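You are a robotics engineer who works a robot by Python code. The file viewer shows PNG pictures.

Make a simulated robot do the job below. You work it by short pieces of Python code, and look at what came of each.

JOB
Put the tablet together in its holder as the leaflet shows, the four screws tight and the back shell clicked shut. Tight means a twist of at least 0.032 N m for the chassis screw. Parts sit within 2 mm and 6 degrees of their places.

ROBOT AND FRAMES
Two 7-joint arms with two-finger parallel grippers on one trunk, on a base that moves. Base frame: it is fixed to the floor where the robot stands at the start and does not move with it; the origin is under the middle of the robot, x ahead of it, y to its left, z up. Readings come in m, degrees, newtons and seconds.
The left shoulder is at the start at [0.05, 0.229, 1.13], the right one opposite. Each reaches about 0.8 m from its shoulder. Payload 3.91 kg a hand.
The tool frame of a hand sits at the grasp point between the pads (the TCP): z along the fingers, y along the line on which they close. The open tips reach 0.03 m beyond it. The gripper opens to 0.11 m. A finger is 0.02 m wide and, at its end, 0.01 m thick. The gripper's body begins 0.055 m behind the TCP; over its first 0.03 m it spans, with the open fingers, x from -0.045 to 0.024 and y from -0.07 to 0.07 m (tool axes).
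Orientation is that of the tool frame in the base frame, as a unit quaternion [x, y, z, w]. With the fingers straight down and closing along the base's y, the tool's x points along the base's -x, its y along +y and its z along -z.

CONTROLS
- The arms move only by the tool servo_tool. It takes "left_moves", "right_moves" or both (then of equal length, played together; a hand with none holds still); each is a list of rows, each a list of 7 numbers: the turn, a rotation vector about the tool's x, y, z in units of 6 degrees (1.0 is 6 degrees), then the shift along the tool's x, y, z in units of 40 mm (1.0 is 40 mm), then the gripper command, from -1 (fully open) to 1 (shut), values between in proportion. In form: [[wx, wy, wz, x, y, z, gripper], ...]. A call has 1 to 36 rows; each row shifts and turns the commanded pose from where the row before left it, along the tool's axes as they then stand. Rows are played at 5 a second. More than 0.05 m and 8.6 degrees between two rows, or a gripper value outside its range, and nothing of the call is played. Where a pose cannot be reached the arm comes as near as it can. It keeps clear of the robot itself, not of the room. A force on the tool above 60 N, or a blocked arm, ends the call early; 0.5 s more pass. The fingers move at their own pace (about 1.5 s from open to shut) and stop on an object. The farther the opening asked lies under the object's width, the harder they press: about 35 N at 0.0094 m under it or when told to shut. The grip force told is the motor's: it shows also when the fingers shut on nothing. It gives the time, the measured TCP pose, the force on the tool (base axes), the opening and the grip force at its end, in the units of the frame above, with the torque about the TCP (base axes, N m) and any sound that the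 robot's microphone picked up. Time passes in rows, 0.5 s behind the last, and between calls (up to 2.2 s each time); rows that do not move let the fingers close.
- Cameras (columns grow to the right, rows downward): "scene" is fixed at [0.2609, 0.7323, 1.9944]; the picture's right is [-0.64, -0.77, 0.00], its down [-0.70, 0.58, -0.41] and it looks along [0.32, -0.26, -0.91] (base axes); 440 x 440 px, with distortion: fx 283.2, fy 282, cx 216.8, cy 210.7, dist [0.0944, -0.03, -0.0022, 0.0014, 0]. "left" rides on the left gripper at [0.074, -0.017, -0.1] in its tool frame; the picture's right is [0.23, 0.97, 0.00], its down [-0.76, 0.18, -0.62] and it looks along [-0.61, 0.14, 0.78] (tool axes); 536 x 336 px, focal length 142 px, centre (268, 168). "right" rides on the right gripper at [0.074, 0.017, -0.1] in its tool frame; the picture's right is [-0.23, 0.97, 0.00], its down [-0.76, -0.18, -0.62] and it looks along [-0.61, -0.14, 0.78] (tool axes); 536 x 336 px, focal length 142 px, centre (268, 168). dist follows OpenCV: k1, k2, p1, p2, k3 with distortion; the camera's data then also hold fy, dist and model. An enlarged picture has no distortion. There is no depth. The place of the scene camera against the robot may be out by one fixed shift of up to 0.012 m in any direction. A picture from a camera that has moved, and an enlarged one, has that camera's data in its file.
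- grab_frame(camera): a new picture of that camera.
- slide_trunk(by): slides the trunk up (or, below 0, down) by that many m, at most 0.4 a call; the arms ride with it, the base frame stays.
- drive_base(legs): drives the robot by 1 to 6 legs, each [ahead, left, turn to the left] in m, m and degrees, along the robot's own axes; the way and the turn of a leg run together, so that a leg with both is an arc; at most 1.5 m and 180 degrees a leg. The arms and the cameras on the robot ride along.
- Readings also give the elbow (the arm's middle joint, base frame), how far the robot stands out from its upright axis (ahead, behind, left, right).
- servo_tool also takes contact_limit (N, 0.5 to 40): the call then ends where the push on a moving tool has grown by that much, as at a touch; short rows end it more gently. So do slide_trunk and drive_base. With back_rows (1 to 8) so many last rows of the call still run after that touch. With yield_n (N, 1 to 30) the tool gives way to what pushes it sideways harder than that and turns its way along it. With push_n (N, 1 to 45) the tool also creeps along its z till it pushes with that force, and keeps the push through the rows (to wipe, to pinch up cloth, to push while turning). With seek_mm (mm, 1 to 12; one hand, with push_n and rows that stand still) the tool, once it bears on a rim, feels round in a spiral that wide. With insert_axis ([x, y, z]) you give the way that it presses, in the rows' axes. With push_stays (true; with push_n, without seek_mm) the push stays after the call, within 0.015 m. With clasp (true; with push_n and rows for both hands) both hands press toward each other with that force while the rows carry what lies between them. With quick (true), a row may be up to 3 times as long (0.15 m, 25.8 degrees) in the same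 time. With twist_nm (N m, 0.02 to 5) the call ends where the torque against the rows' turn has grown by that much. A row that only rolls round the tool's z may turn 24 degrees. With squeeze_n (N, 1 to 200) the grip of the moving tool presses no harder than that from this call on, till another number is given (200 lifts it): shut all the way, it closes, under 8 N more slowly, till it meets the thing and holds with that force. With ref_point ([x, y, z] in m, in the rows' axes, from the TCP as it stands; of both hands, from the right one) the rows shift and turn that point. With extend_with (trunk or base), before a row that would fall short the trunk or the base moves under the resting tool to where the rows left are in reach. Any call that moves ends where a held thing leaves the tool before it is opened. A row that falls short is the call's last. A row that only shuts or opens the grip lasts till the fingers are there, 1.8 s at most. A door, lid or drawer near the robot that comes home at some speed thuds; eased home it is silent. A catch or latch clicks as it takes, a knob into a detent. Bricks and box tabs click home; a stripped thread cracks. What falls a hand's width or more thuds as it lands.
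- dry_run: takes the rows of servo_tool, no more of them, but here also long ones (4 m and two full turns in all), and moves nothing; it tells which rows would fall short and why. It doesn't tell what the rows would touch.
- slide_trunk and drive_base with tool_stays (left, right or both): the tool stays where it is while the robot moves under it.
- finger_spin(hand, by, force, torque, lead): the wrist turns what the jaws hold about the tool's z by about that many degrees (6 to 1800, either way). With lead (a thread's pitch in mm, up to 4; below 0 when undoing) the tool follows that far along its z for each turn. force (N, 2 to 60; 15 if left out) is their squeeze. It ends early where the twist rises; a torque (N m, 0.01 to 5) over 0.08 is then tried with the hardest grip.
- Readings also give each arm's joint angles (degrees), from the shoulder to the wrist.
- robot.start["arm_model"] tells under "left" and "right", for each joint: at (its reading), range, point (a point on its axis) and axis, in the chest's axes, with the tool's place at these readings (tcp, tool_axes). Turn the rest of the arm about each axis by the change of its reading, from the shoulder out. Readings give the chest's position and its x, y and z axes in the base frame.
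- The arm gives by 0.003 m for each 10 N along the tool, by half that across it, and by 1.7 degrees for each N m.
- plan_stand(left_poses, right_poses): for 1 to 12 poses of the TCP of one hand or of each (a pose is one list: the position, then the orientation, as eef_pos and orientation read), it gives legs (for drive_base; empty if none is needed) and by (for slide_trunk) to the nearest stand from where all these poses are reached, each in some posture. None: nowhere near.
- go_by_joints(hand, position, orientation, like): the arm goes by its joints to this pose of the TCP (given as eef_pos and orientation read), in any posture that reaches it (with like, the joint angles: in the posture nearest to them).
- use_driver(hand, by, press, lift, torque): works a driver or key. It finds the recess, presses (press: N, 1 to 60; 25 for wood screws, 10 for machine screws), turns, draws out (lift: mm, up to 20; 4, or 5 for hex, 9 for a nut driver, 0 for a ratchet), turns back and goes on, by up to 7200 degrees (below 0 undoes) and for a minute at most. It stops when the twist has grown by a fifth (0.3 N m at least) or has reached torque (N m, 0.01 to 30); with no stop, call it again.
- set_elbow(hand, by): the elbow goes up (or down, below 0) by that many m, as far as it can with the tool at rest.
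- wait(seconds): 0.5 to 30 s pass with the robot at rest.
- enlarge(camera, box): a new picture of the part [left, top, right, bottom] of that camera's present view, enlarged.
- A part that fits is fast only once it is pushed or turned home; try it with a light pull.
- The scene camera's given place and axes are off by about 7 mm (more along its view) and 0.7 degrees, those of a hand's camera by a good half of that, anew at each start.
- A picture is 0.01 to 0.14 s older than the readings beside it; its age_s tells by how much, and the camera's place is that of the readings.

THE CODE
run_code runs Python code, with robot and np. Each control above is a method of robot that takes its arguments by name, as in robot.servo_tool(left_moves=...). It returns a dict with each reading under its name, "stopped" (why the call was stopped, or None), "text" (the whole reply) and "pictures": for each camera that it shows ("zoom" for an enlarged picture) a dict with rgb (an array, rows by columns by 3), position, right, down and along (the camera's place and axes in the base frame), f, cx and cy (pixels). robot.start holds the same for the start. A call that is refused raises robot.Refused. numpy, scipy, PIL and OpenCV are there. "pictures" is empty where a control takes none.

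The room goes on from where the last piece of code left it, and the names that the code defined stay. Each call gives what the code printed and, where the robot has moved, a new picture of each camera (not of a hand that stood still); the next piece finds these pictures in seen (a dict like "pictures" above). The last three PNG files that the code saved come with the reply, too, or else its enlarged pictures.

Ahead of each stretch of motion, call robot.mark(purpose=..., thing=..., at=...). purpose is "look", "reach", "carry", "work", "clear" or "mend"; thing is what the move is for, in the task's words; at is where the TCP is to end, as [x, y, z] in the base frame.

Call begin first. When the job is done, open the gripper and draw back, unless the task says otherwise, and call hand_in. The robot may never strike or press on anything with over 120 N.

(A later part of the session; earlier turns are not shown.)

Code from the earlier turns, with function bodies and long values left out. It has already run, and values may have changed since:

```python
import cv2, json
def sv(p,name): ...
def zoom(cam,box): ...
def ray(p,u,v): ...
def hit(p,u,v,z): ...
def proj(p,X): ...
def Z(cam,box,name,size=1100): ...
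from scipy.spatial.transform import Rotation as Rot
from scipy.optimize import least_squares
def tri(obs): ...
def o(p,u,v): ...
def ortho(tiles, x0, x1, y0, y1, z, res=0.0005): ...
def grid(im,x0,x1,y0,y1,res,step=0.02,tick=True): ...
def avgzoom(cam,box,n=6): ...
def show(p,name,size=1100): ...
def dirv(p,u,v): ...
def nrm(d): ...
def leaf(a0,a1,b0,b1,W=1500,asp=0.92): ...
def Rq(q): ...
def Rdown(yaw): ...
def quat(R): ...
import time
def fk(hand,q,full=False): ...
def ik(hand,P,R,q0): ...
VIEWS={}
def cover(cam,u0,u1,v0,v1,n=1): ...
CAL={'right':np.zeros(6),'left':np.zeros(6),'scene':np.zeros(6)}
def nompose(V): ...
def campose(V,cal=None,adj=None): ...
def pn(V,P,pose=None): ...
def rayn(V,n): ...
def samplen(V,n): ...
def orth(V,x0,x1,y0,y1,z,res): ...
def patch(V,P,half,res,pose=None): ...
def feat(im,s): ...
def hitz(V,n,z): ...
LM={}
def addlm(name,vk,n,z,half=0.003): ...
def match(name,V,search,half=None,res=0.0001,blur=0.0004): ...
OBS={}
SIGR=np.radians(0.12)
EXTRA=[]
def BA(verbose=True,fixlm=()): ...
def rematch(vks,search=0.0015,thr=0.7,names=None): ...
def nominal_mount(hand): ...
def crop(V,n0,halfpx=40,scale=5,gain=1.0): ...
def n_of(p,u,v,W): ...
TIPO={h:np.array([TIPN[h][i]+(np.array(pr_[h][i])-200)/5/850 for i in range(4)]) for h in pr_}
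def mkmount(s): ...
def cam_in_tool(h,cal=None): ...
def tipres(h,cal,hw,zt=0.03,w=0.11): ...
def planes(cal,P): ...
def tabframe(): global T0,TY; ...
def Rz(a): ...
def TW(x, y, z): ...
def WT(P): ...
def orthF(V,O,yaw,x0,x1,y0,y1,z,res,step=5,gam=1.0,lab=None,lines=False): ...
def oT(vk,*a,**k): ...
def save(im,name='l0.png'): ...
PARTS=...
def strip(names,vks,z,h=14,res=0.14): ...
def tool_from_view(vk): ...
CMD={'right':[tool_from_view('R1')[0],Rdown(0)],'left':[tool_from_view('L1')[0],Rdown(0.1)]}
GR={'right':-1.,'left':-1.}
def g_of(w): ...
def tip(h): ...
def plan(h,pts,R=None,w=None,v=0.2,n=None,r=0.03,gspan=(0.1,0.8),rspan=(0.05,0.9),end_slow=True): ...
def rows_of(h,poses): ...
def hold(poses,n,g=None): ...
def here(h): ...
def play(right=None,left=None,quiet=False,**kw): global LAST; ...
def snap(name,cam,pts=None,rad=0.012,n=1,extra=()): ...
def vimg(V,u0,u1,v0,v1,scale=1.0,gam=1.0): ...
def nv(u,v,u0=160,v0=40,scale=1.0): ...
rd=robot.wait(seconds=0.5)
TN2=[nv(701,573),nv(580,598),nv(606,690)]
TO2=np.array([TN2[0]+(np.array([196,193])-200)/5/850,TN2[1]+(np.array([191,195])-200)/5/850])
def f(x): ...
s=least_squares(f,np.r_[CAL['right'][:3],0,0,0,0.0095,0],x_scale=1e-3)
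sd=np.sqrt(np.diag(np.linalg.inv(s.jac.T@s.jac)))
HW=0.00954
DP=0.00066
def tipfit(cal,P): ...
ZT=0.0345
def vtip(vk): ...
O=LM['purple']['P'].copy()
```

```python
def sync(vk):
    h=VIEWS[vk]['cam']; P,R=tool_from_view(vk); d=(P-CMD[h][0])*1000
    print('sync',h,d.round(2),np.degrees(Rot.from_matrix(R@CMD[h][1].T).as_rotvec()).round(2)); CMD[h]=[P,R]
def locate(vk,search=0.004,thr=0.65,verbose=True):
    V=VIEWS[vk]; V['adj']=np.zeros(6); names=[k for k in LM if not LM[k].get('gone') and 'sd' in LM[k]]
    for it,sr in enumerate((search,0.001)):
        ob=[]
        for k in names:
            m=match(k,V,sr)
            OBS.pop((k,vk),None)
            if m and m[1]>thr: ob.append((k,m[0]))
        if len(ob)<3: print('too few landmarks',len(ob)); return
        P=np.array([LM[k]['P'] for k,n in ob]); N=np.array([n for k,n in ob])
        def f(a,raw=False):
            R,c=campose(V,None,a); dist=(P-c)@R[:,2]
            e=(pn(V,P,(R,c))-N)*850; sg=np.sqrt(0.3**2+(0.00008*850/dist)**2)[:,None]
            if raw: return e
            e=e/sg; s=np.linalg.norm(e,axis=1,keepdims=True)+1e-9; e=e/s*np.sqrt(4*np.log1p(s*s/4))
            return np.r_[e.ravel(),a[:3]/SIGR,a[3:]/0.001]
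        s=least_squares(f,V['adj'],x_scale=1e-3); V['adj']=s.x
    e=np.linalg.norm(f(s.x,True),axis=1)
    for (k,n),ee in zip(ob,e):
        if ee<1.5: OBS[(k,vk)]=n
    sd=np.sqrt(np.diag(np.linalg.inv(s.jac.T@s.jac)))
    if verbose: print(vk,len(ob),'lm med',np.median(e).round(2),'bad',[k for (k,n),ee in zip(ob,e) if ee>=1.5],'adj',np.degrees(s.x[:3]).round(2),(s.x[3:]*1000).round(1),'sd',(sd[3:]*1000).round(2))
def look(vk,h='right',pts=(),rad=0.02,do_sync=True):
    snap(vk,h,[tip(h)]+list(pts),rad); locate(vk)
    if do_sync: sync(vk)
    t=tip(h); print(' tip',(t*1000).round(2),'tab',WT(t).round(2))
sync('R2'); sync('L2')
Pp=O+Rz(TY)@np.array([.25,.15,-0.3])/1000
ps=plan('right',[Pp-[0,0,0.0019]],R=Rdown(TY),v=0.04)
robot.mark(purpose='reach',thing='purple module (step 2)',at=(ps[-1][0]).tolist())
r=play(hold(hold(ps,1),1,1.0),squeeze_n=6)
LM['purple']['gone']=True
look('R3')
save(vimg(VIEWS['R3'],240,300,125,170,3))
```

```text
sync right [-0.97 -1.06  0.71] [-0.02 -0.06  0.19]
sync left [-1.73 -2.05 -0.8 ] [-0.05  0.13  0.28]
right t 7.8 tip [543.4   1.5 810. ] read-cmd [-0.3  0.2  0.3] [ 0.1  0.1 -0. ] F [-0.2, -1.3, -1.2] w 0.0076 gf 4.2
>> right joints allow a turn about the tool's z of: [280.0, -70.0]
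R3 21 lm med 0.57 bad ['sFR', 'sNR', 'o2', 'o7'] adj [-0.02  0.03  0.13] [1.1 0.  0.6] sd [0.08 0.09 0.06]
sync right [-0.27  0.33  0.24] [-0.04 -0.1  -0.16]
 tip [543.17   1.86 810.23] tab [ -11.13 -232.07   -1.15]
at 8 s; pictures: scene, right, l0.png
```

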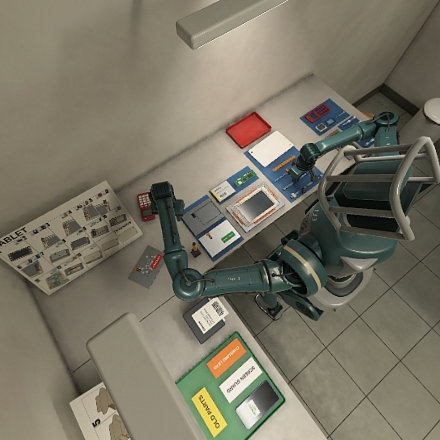

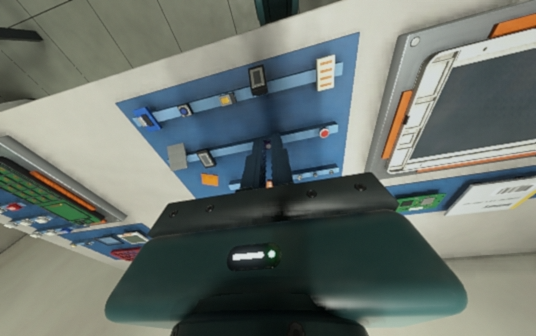

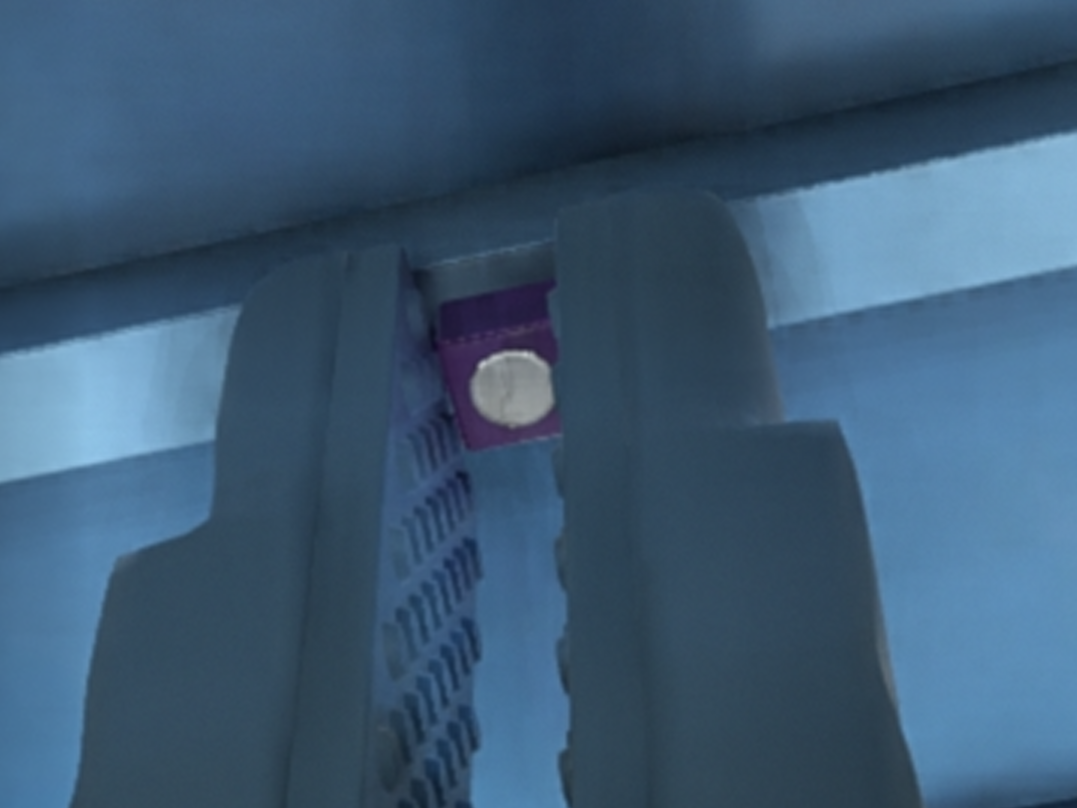

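```python
def arc(h,P,clear=0.03,**k):
    a=tip(h); P=np.array(P); z=max(a[2],P[2])+clear
    return plan(h,[[a[0],a[1],z],[P[0],P[1],z],P],r=max(clear,0.03),**k)
def oH(vk,depth,x=14,y=12,res=0.04,gam=0.8):
    """view in the hand's axes (x ahead when yaw 0), on the plane depth mm above the tips"""
    V=VIEWS[vk]; P,R=tool_from_view(vk); xs=x-res*np.arange(int(round(2*x/res))+1); ys=y-res*np.arange(int(round(2*y/res))+1)
    X,Y=np.meshgrid(xs,ys,indexing='ij'); Q=np.stack([-X/1000,Y/1000,np.full_like(X,ZT-depth/1000)],-1)@R.T+P
    im=np.ascontiguousarray((255*(samplen(V,pn(V,Q))[0]/255)**gam).astype(np.uint8))
    for t in range(-int(x),int(x)+1):
        r_=int(round((x-t)/res)); cv2.line(im,(0,r_),(9 if t%5==0 else 4,r_),(255,0,0),1)
        if t%5==0: cv2.putText(im,str(t),(10,r_+4),0,0.38,(255,0,255),1)
    for t in range(-int(y),int(y)+1):
        c=int(round((y-t)/res)); cv2.line(im,(c,0),(c,9 if t%5==0 else 4),(255,0,0),1)
        if t%5==0: cv2.putText(im,str(t),(c-8,20),0,0.38,(255,0,255),1)
    cv2.drawMarker(im,(int(round(y/res)),int(round(x/res))),(0,255,0),0,10,1)
    return im
ps=arc('right',TW(27.8,90.8,14),R=Rdown(TY),clear=0.025)
robot.mark(purpose='carry',thing='purple module (step 2)',at=ps[-1][0].tolist())
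r=play(ps)
look('R4',pts=[TW(x,90,0) for x in(-45,-20,5,45)])
save(np.hstack([oH('R3',1.7,8,8),oH('R4',1.7,8,8)]),'l0.png')
save(np.hstack([oT('R4',-62,62,74,106,-1.7,0.1),oT('R1',-62,62,74,106,-1.7,0.1),oT('L1',-62,62,74,106,-1.7,0.1),oT('L2',-62,62,74,106,-1.7,0.1)]),'l1.png')
```

```text
right t 10.9 tip [601.8 321.7 825.4] read-cmd [-0.1 -0.3  0.1] [ 0.   0.1 -0. ] F [0.0, -0.5, 0.0] w 0.0076 gf 3.8
>> right joints allow a turn about the tool's z of: [280.0, -80.0]
R4 34 lm med 0.78 bad ['sNL', 'o3', 'o6', 'd1', 'g1'] adj [-0.09  0.06  0.05] [-0.2  0.9  1.1] sd [0.07 0.04 0.04]
sync right [1.04 0.37 0.51] [-0.11 -0.09 -0.15]
 tip [602.86 322.05 825.89] tab [28.88 91.17 14.51]
at 11 s; pictures: scene, right, l0.png, l1.png
```

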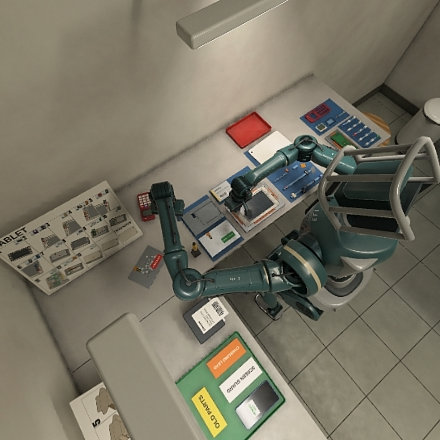

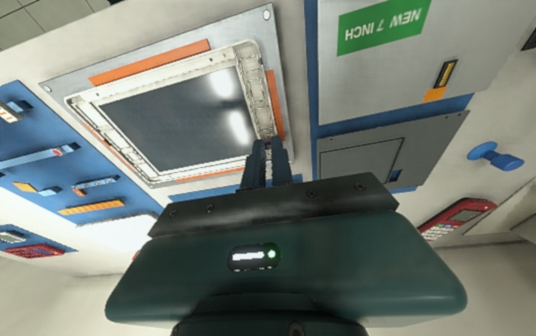

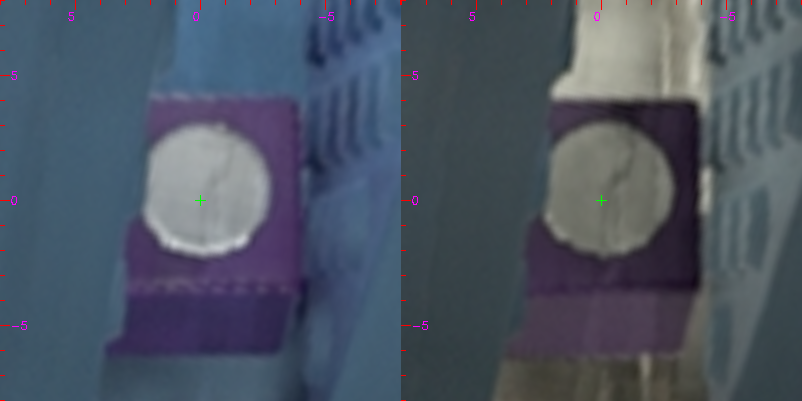

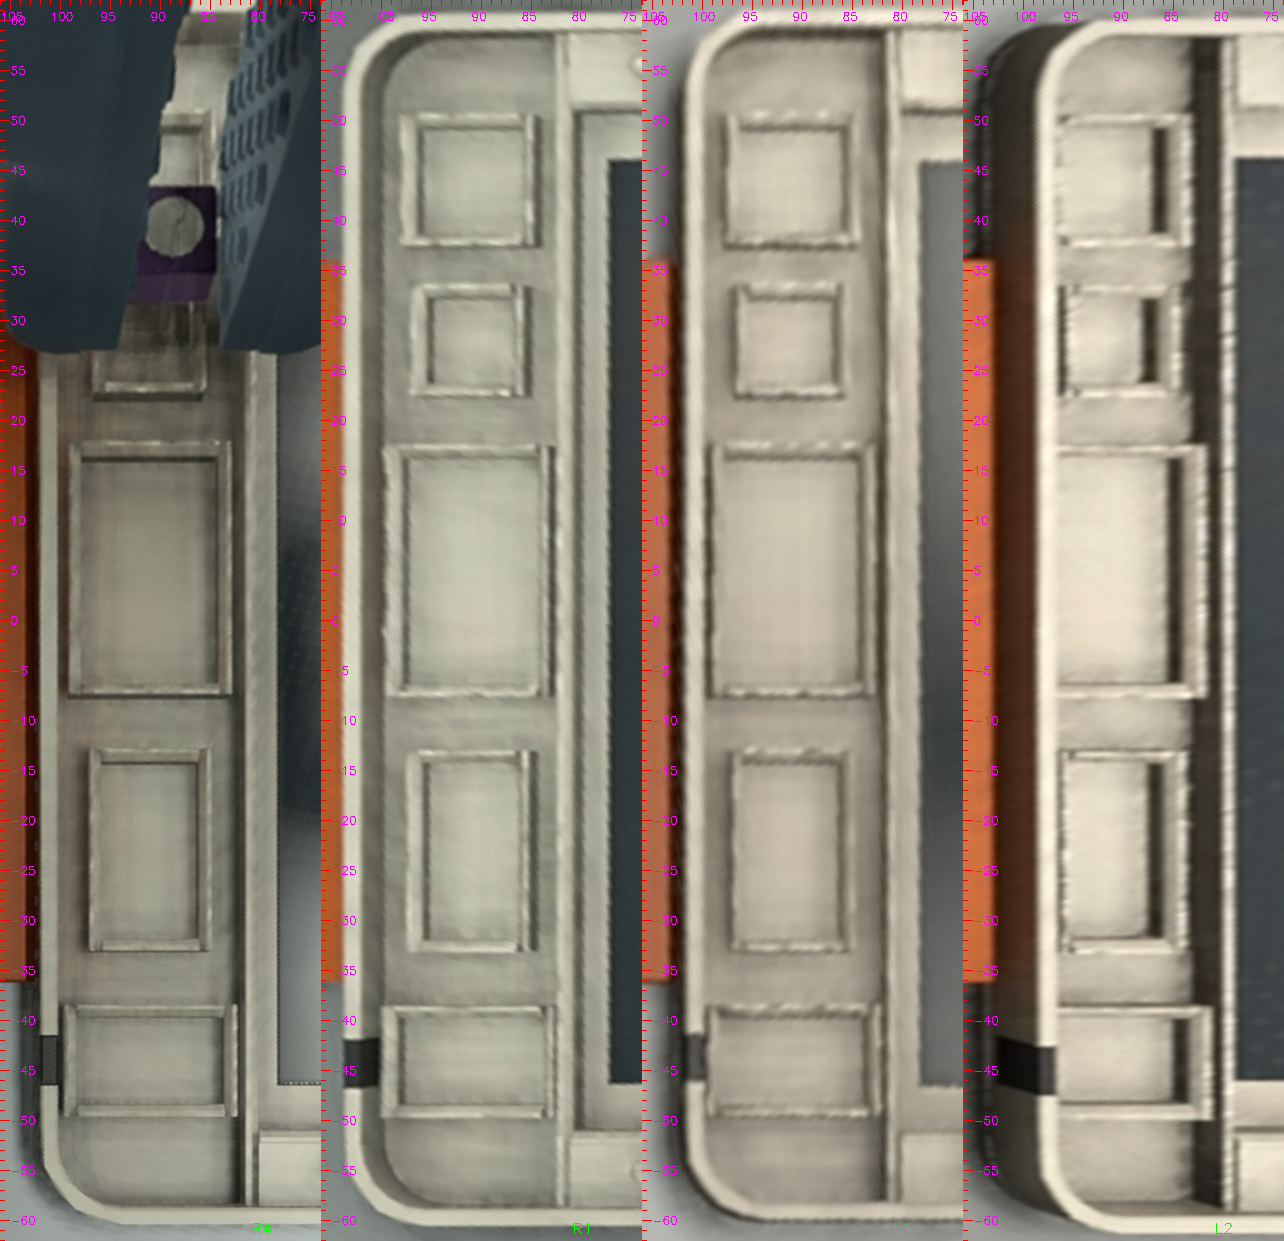

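```python
t0=time.time()
rematch(['R3','R4'],0.001,0.65,names=[k for k in LM if not LM[k].get('gone')]); BA(); tabframe(); print(time.time()-t0)
sync('R4'); print(WT(tip('right')))
save(np.hstack([oT('R4',-55,34,80,104,-1.7,0.07),oT('R1',-55,34,80,104,-1.7,0.07),oT('L2',-55,34,80,104,-1.7,0.07)]),'l1.png')
```

```text
right [ 0.18  0.03 -0.35] [-0.4  0.8 -2.6] sd [0.06 0.06 0.04] [0.2 0.2 0.1]
left [0.28 0.07 0.38] [-4.8 -2.7 -4.1] sd [0.08 0.07 0.04] [0.2 0.2 0.1]
scene [-0.19  0.76  0.59] [-7.8  3.1 12.7] sd [0.08 0.07 0.05] [1.5 1.8 1.2]
L0 34 med px 0.28 [ 0.02  0.06 -0.04] [-0.4 -0.6 -0.4]
L1 54 med px 0.21 [-0.01 -0.01 -0.06] [-0.5 -0.9 -0.8]
L2 39 med px 0.18 [ 0.01  0.07 -0.05] [0.2 0.3 0.1]
R0 36 med px 0.3 [-0.02 -0.01 -0.03] [-0.6  0.7  0.5]
R1 48 med px 0.18 [ 0.06 -0.05  0.  ] [ 0.8 -0.4  0.6]
R2 24 med px 0.2 [-0.03 -0.05  0.02] [-0.2  0.2 -1. ]
R3 22 med px 0.28 [-0.01  0.01  0.11] [ 0.8 -0.1  0.3]
R4 34 med px 0.24 [-0.07  0.04  0.03] [-0.3  0.7  0.8]
S0 51 med px 0.13 [-0.  0. -0.] [ 0.  0. -0.]
tab [568.35851833 232.68087275 811.10203976] -3.532466775489391
9.640554666519165
sync right [-0.07 -0.17 -0.29] [ 0.02 -0.02 -0.03]
[28.88076375 91.16143394 14.49726688]
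at 11 s; pictures: l1.png
```

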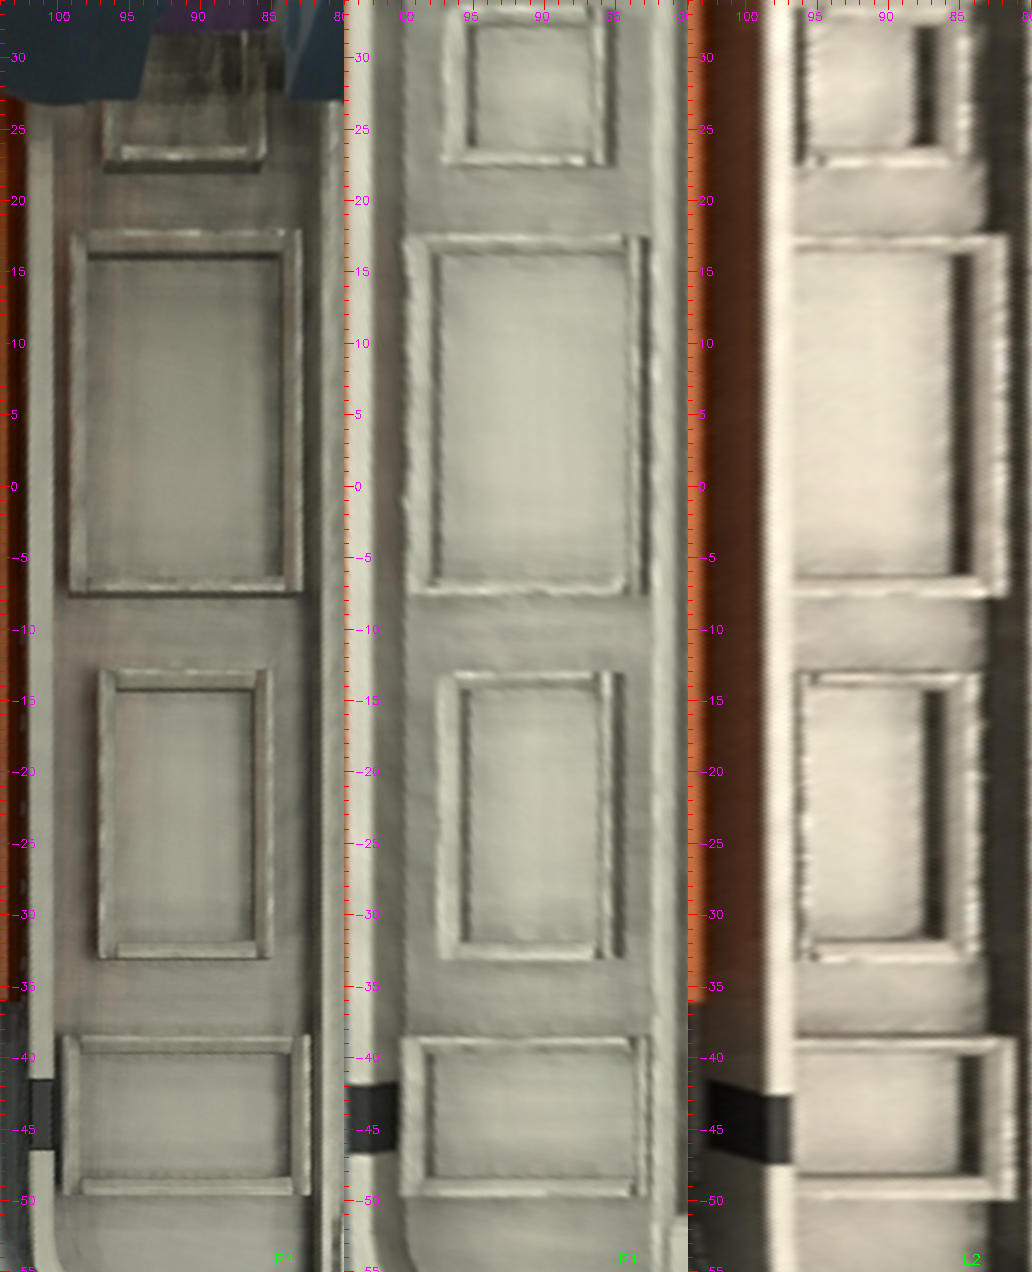

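```python
def down(h,P,n=None,v=0.012,R=None):
    a=tip(h); P=np.array(P); n=n or int(np.ceil(np.linalg.norm(P-a)/(v*0.2)))
    R=CMD[h][1] if R is None else R
    return [(a+(P-a)*(k+1)/n-R[:,2]*ZT,R,GR[h]) for k in range(n)]
def cat(h,*fns):
    """chain plan pieces: each fn is called with CMD at the end of the one before"""
    keep=([CMD[h][0].copy(),CMD[h][1].copy()],GR[h]); out=[]
    for fn in fns:
        ps=fn(); out+=ps; CMD[h]=[ps[-1][0].copy(),ps[-1][1].copy()]; GR[h]=ps[-1][2]
    CMD[h],GR[h]=keep; return out
H='right'
ps=cat(H,lambda:plan(H,[TW(27.75,91.1,8),TW(27.75,91.1,3.6)],R=Rdown(TY),v=0.03,r=0.004),lambda:down(H,TW(27.75,91.1,0.6),v=0.003))
robot.mark(purpose='carry',thing='purple module (step 2)',at=ps[-1][0].tolist())
r=play(ps,contact_limit=2.5)
look('R5')
save(np.hstack([oH('R5',1.7,10,10),oT('R5',15,40,80,104,-0.7,0.05)[:501]]),'l0.png')
```

```text
right t 13.0 tip [601.7 321.9 811.7] read-cmd [-1.9 -1.8  0.9] [ 0.4  0.2 -0. ] F [-1.1, 0.9, 0.4] w 0.0076 gf 4.0
>> right joints allow a turn about the tool's z of: [280.0, -80.0]
>> stopped in row 8 (right hand): the force on the tool changed by as much as was asked; the commanded pose now lies on the row's line, as far along as the tool got
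R5 32 lm med 0.34 bad [] adj [ 0.04  0.07 -0.02] [ 0.6  0.5 -0.6] sd [0.05 0.04 0.04]
sync right [-0.26 -0.47  2.25] [ 0.31  0.22 -0.16]
 tip [601.28 321.62 813.95] tab [27.37 90.8   2.85]
at 13 s; pictures: scene, right, l0.png
```

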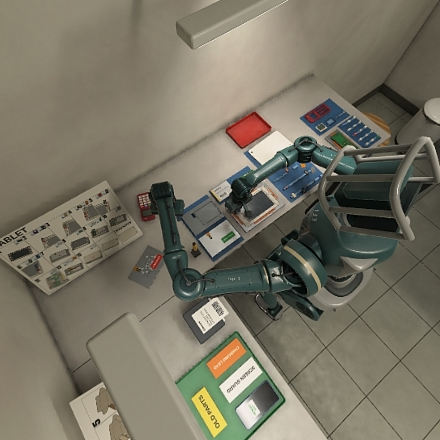

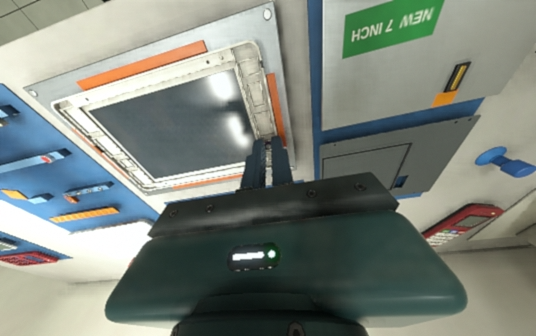

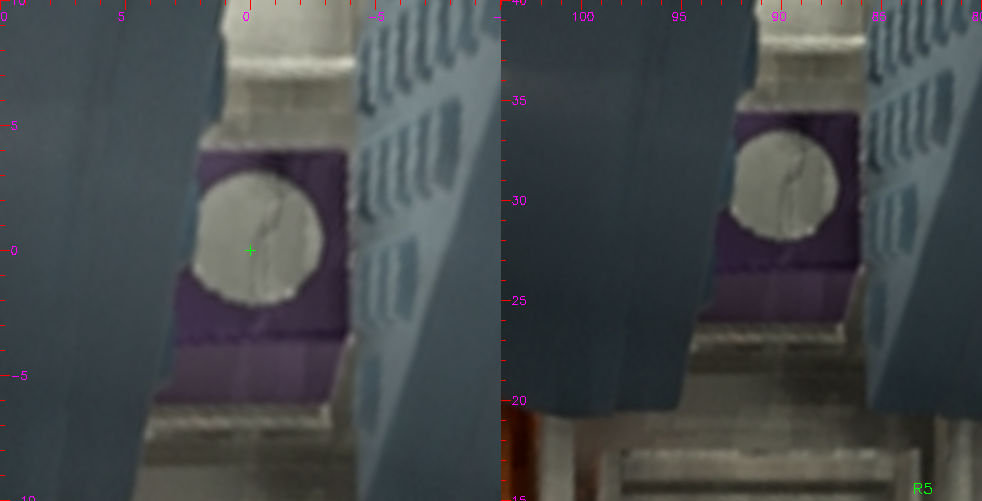

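```python
rd=robot.wait(seconds=1.0); print(rd['right_wrist_force'],rd['right_torque'],rd['right_eef_pos'],rd['right_orientation'])
def around(vk,P,half=0.02,scale=3,gam=1.0,asp=1.0):
    V=VIEWS[vk]; n0=pn(V,P); R,c=campose(V); hn=half/((P-c)@R[:,2]); N=int(hn*850*scale); M=int(N*asp)
    g=np.stack(np.meshgrid(n0[0]+np.arange(-N,N)/850/scale,n0[1]+np.arange(-M,M)/850/scale),-1)
    return np.ascontiguousarray((255*(samplen(V,g)[0]/255)**gam).astype(np.uint8))
def sideview(vk,P,half=0.02,res=0.00005,asp=1.0,gam=1.0):
    """upright view on the plane through P that faces the camera"""
    V=VIEWS[vk]; R,c=campose(V); d=(P-c)/np.linalg.norm(P-c); rt=np.cross(d,[0,0,1.]); rt/=np.linalg.norm(rt); dn=np.cross(d,rt)
    a=np.arange(-half,half,res); b=np.arange(-half*asp,half*asp,res); A,B_=np.meshgrid(a,b)
    return np.ascontiguousarray((255*(samplen(V,pn(V,P+A[...,None]*rt+B_[...,None]*dn))[0]/255)**gam).astype(np.uint8))
def peek(vk,cam,P,rad=0.02,n=3,like=None):
    p0=robot.grab_frame(camera=cam)['pictures'][cam]; V=dict(cam=cam,tiles=[p0])
    if like: V['adj']=VIEWS[like]['adj']
    if cam=='scene':
        nn=pn(V,P); r2=nn@nn; uv=nn*(1+0.0944*r2-0.03*r2*r2)*[283.2,282]+[216.8,210.7]
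        V['tiles']=[avgzoom(cam,[uv[0]-36,uv[1]-36,int(uv[0]-36)+72,int(uv[1]-36)+72],n)]
    else:
        Q=pn(V,P+np.array([[a,b,c] for a in(-1,1) for b in(-1,1) for c in (-.5,.5)])*rad)*142+[268,168]; lo=np.maximum(Q.min(0),0);hi=np.minimum(Q.max(0),[536,336])
        V['tiles']=cover(cam,lo[0],hi[0],lo[1],hi[1],n)
    VIEWS[vk]=V; return V
peek('Lx','left',tip('right'),like='L2'); save(sideview('Lx',tip('right'),0.025,asp=0.7))
```

```text
[-0.4, 0.1, 0.2] [0.02, 0.02, -0.03] [0.601, 0.3228, 0.8475] [0.031, 1.0, 0.003, -0.002]
at 14 s; pictures: scene, l0.png
```

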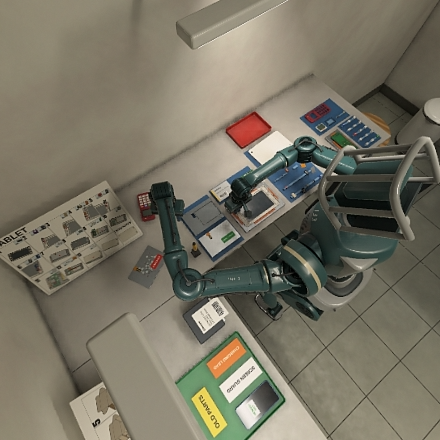

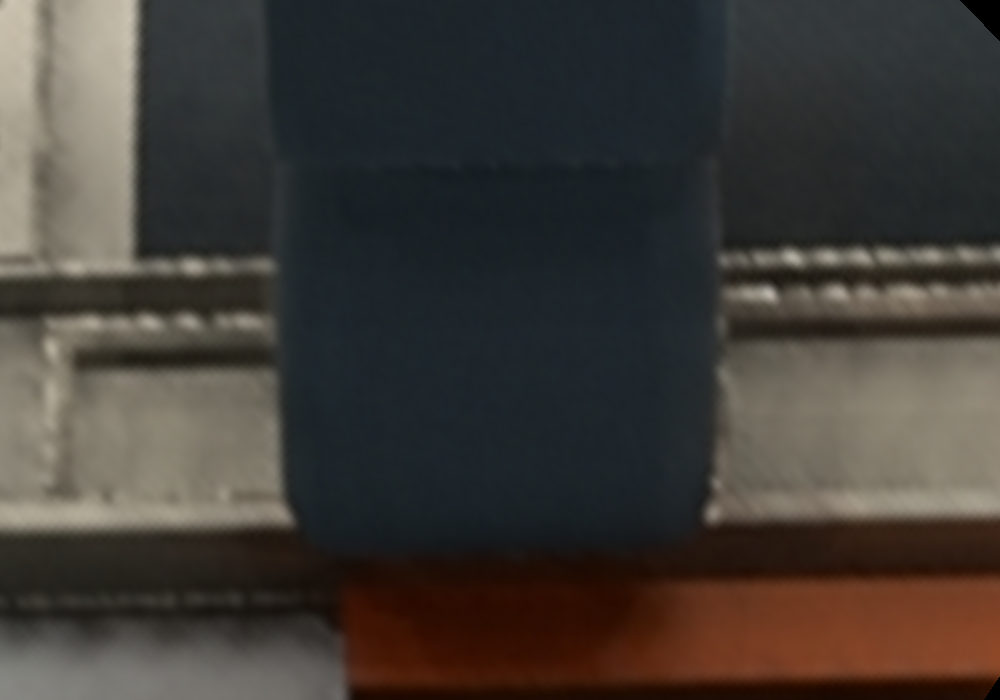

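```python
ps=hold(down(H,TW(27.75,91.1,1.7),n=2,R=Rdown(TY)),3)
r=play(ps); print(r['right_torque'])
look('R6')
save(np.hstack([oH('R6',1.7,10,10),oT('R6',15,40,80,104,-0.7,0.05)[:501]]),'l0.png')
```

```text
right t 15.0 tip [601.7 321.9 812.8] read-cmd [-0.8  1.   0.1] [ 0.1 -0.1  0.3] F [0.3, 0.1, 3.4] w 0.0076 gf 3.6
>> right joints allow a turn about the tool's z of: [280.0, -80.0]
[0.0, 0.0, -0.04]
R6 30 lm med 0.51 bad ['hNL', 'hNR', 'sNL', 'sNR', 'g1'] adj [-0.06 -0.02 -0.03] [0.1 0.7 0.1] sd [0.06 0.04 0.04]
sync right [0.17 0.49 1.11] [ 0.01 -0.19  0.34]
 tip [601.96 322.39 813.91] tab [28.01 91.61  2.81]
at 15 s; pictures: scene, l0.png
```

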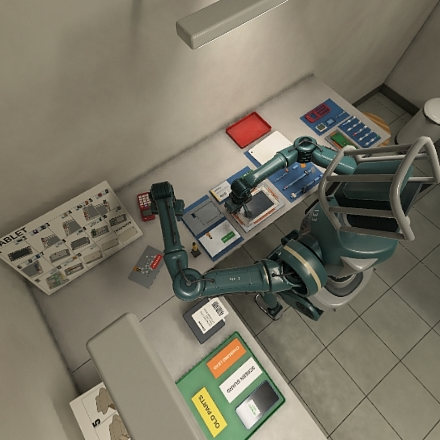

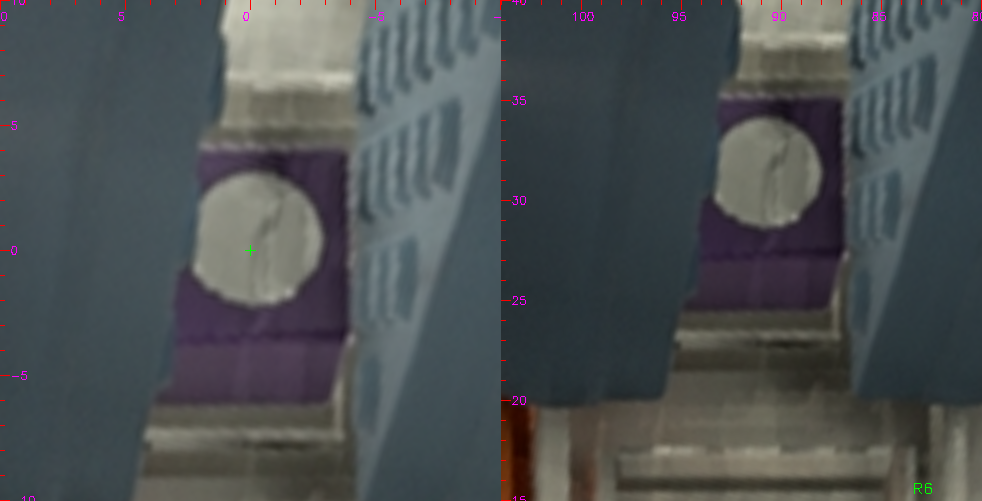

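```python
ps=hold(hold(down(H,TW(27.85,91.25,3.8),n=1),1),2,g_of(0.0125))
r=play(ps)
look('R7')
save(np.hstack([oT('R7',17,39,80,102,1.2,0.04),oT('R7',17,39,80,102,-0.7,0.04)]),'l0.png')
```

```text
right t 15.9 tip [601.8 322.  814.9] read-cmd [-0.5 -1.5 -0.9] [-0.5  0.5 -0. ] F [0.8, -1.3, 3.2] w 0.0123 gf 0.0
>> right joints allow a turn about the tool's z of: [280.0, -80.0]
R7 31 lm med 0.43 bad ['hFR', 'hNL', 'hNR', 'sFR', 'sNL', 'sNR', 'g1'] adj [ 0.03 -0.07  0.01] [0.5 1.2 0. ] sd [0.05 0.04 0.04]
sync right [ 0.53 -0.82 -0.97] [-0.47  0.33 -0.06]
 tip [602.11 320.94 813.94] tab [28.25 90.17  2.83]
at 16 s; pictures: scene, right, l0.png
```

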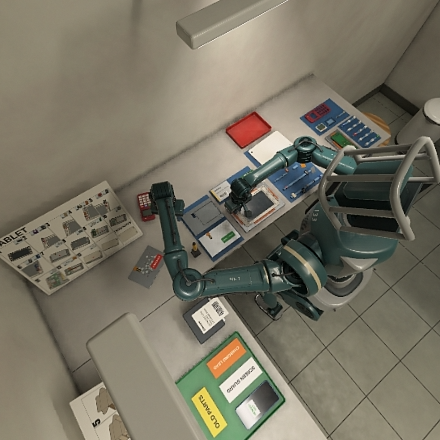

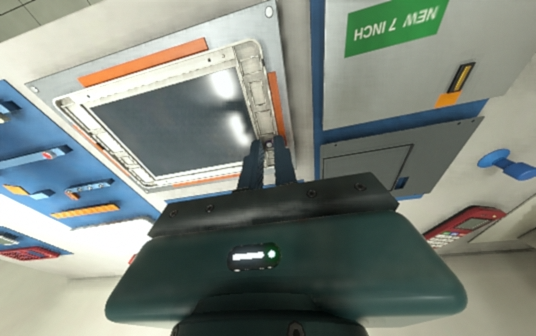

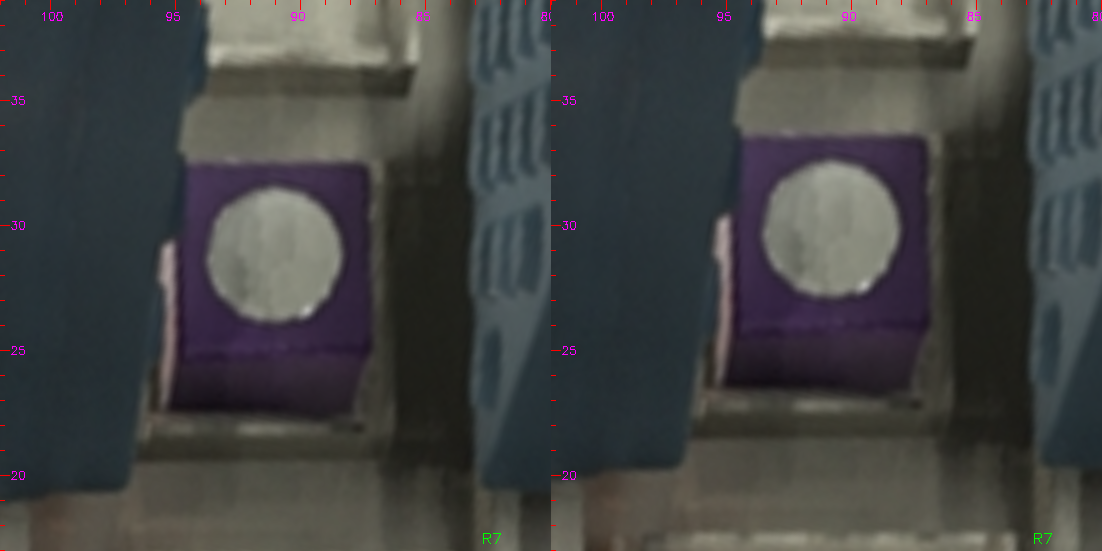

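```python
sh=LM['purple']['P']-np.array([0.5455+.0002,0.004+.0004,0.8095+.0003]); print(sh)
PC={'cam':[2.6,-0.1],'jack':[3.3,1.9],'motor':[.4,-.1],'card':[3.3,0],'spkA':[0,1],'usb':[3,1.5]}
for k in PC: PC[k]=np.r_[PARTS[k],0]+Rz(TY)@np.r_[PC[k],0]/1000+sh*[1,1,0]; PC[k][2]=0.8115
PC['orange']=LM['orange']['P'].copy()
def tans(vk,P):
    c=campose(VIEWS[vk])[1]; d=(P-c)@Rz(TY); return (d[:2]/-d[2]).round(2)
for k in ('cam','jack','motor','card','spkA','usb'): print(k,(PC[k]*1000).round(2),[tans(v,PC[k]) for v in('R2','R1','R0')])
save(np.vstack([np.hstack([orthF(VIEWS[vk],PC[n],TY,-9,9,-9,9,0,0.05,lab=vk) for n in ('cam','jack','motor')]) for vk in ('R2','R1','R0')]),'l0.png')
save(np.vstack([np.hstack([orthF(VIEWS[vk],PC[n],TY,-14,14,-11,11,0,0.06,lab=vk) for n in ('card','spkA','usb')]) for vk in ('R2','R1','R0')]),'l1.png')
```

```text
[-0.00281725 -0.00315006  0.00214013]
cam [485.27 -63.41 811.5 ] [array([ 0.13, -0.56]), array([-0.13, -0.61]), array([0.41, 0.  ])]
jack [487.59 -21.46 811.5 ] [array([ 0.13, -0.29]), array([-0.13, -0.49]), array([0.41, 0.12])]
motor [544.58  60.73 811.5 ] [array([0.47, 0.27]), array([ 0.01, -0.26]), array([0.55, 0.35])]
card [492.48  63.15 811.5 ] [array([0.13, 0.27]), array([-0.13, -0.26]), array([0.41, 0.35])]
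spkA [539.24 -74.15 811.5 ] [array([ 0.49, -0.61]), array([ 0.02, -0.63]), array([ 0.56, -0.02])]
usb [ 483.27 -103.84  811.5 ] [array([ 0.14, -0.82]), array([-0.13, -0.72]), array([ 0.41, -0.11])]
at 16 s; pictures: l0.png, l1.png
```

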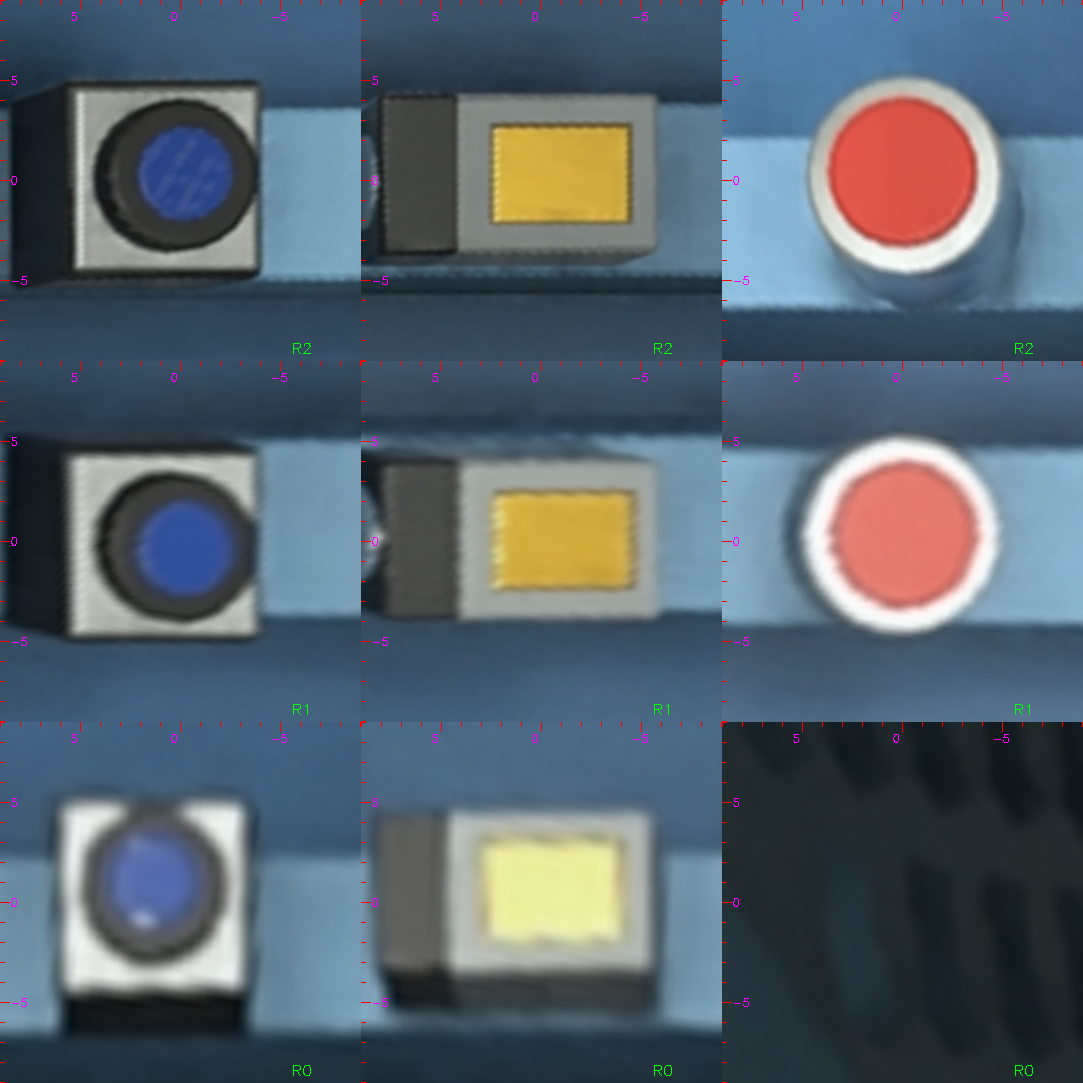

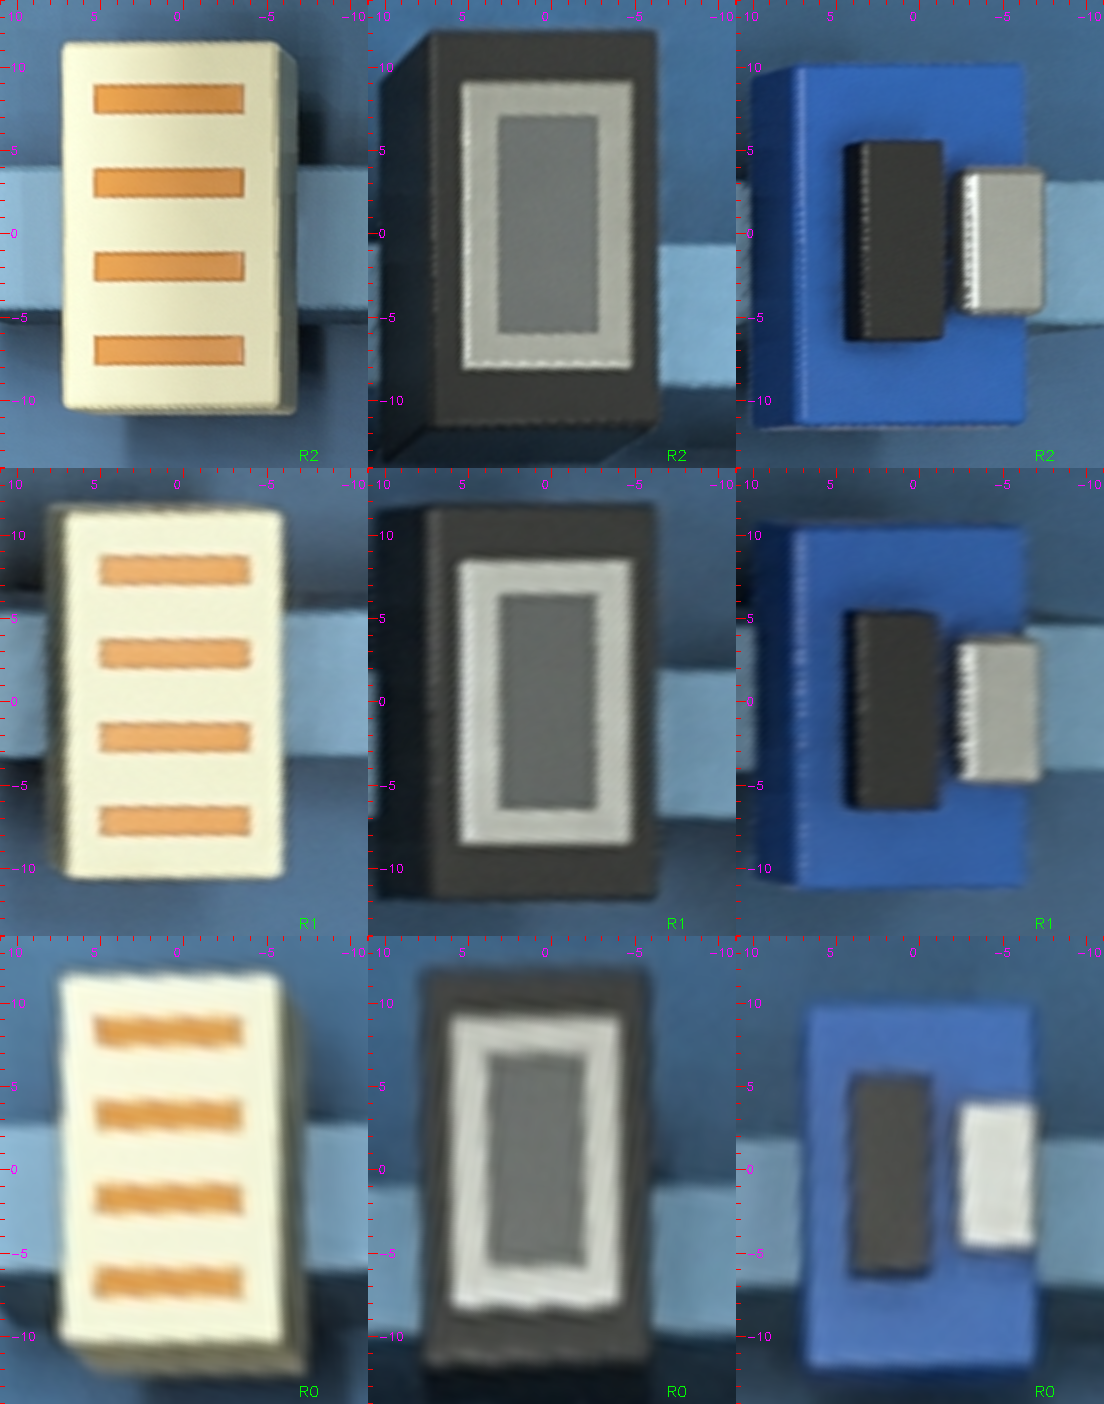

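```python
TOP={}
for k,d in {'cam':(-.05,1.3,.7),'jack':(.2,1.2,.7),'motor':(.3,0,.2),'card':(.45,.75,.5),'spkA':(.1,.75,.5),'usb':(-.42,-.45,-1.3)}.items(): TOP[k]=PC[k]+Rz(TY)@np.array(d)/1000
UP=np.array([0,0,0.001])
def goto_part(name,thing,w,hov=12,clear=0.025,R=None,vk=None):
    ps=arc(H,TOP[name]+hov*UP,R=Rdown(TY) if R is None else R,clear=clear,w=w,gspan=(0.25,0.8))
    robot.mark(purpose='reach',thing=thing,at=ps[-1][0].tolist()); play(ps)
    look(vk,pts=[TOP[name]])
goto_part('cam','camera module (step 2)',0.019,vk='R8')
peek('Lx','left',TW(28,91,0),like='L2'); peek('Sx','scene',TW(28,91,0),n=8)
save(np.hstack([oT(v,17,39,80,102,1.2,0.05) for v in('Lx','Sx')]+[orthF(VIEWS['R8'],TOP['cam'],TY,-11,11,-11,11,0,0.05)]),'l0.png'); print(tans('Lx',TW(28,91,0)),tans('Sx',TW(28,91,0)))
```

```text
right t 19.7 tip [485.3 -62.1 824.2] read-cmd [-1.   1.  -2.4] [-0.  -0.1  0.2] F [-0.7, -0.7, -0.7] w 0.0187 gf 0.0
>> right joints allow a turn about the tool's z of: [280.0, -60.0]
R8 13 lm med 0.47 bad ['o8', 'p3'] adj [ 0.   -0.02 -0.06] [-1.3  0.3  0.2] sd [0.12 0.11 0.12]
sync right [-0.88  0.28 -2.39] [-0.03 -0.19  0.2 ]
 tip [484.54 -61.85 821.81] tab [ -65.51 -299.14   10.71]
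[-0.02 -1.06] [ 0.31 -0.34]
at 20 s; pictures: scene, right, l0.png
```

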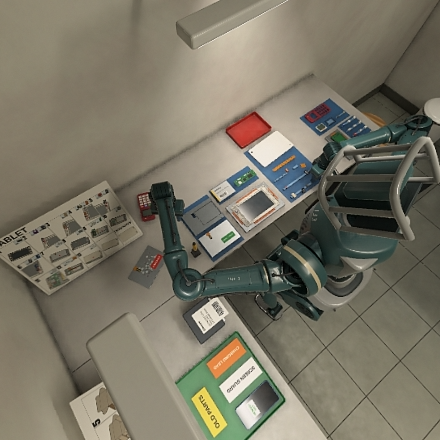

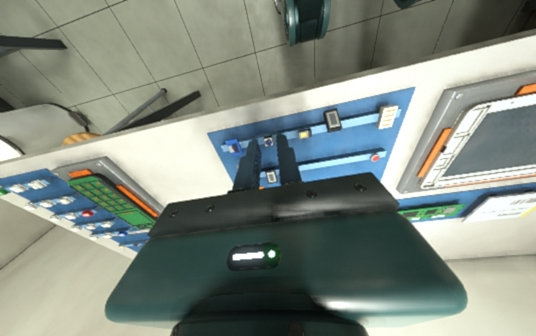

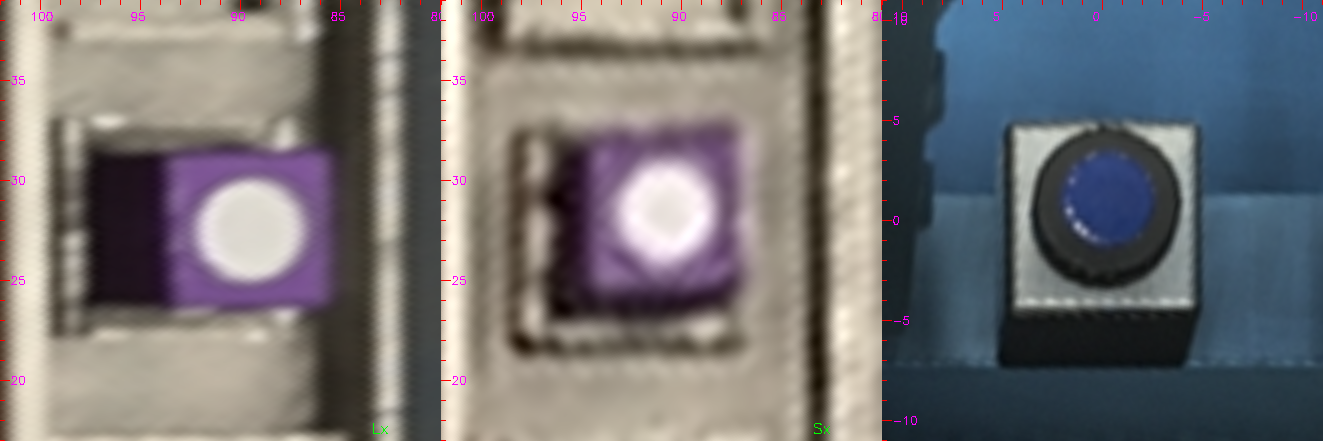

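```python
def pinch(name,thing,depth=1.8,dxy=(0,0),R=None,sq=6,v=0.04):
    ps=plan(H,[TOP[name]-depth*UP+Rz(TY)@np.r_[dxy,0]/1000],R=Rdown(TY) if R is None else R,v=v)
    robot.mark(purpose='reach',thing=thing,at=ps[-1][0].tolist())
    return play(hold(hold(ps,1),1,1.0),squeeze_n=sq)
def carry(P,thing,vk,clear=0.025,R=None,v=0.2,pts=()):
    ps=arc(H,P,R=Rdown(TY) if R is None else R,clear=clear,v=v)
    robot.mark(purpose='carry',thing=thing,at=ps[-1][0].tolist()); play(ps); look(vk,pts=list(pts))
r=pinch('cam','camera module (step 2)',1.8,(0,0.1))
assert 0.0085<r['right_width']<0.0105
carry(TW(44,91,12),'camera module (step 2)','R9',pts=[TW(28,91,0)])
save(np.hstack([oH('R9',1.9,11,11,0.05),oT('R9',17,39,80,102,1.2,0.05)]),'l0.png')
```

```text
right t 21.6 tip [485.3 -62.  810.4] read-cmd [ 1.1  0.5 -1.3] [ 0.4  0.3 -0.4] F [1.7, -0.6, 0.3] w 0.0091 gf 18.8
>> right joints allow a turn about the tool's z of: [280.0, -60.0]
right t 25.3 tip [617.9 320.8 823.1] read-cmd [1.9 0.  1.4] [ 0.2  0.5 -0.3] F [1.2, -0.2, -0.7] w 0.0091 gf 18.6
>> right joints allow a turn about the tool's z of: [280.0, -70.0]
R9 29 lm med 0.56 bad ['hFL', 'hFR', 'hNL', 'hNR', 'sFR', 'sNL', 'sNR'] adj [ 0.09  0.06 -0.01] [ 0.3  0.6 -0. ] sd [0.07 0.05 0.05]
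sync right [ 2.04 -0.01  1.74] [ 0.23  0.28 -0.29]
 tip [619.76 320.93 824.84] tab [45.87 91.24 13.74]
at 25 s; pictures: scene, right, l0.png
```

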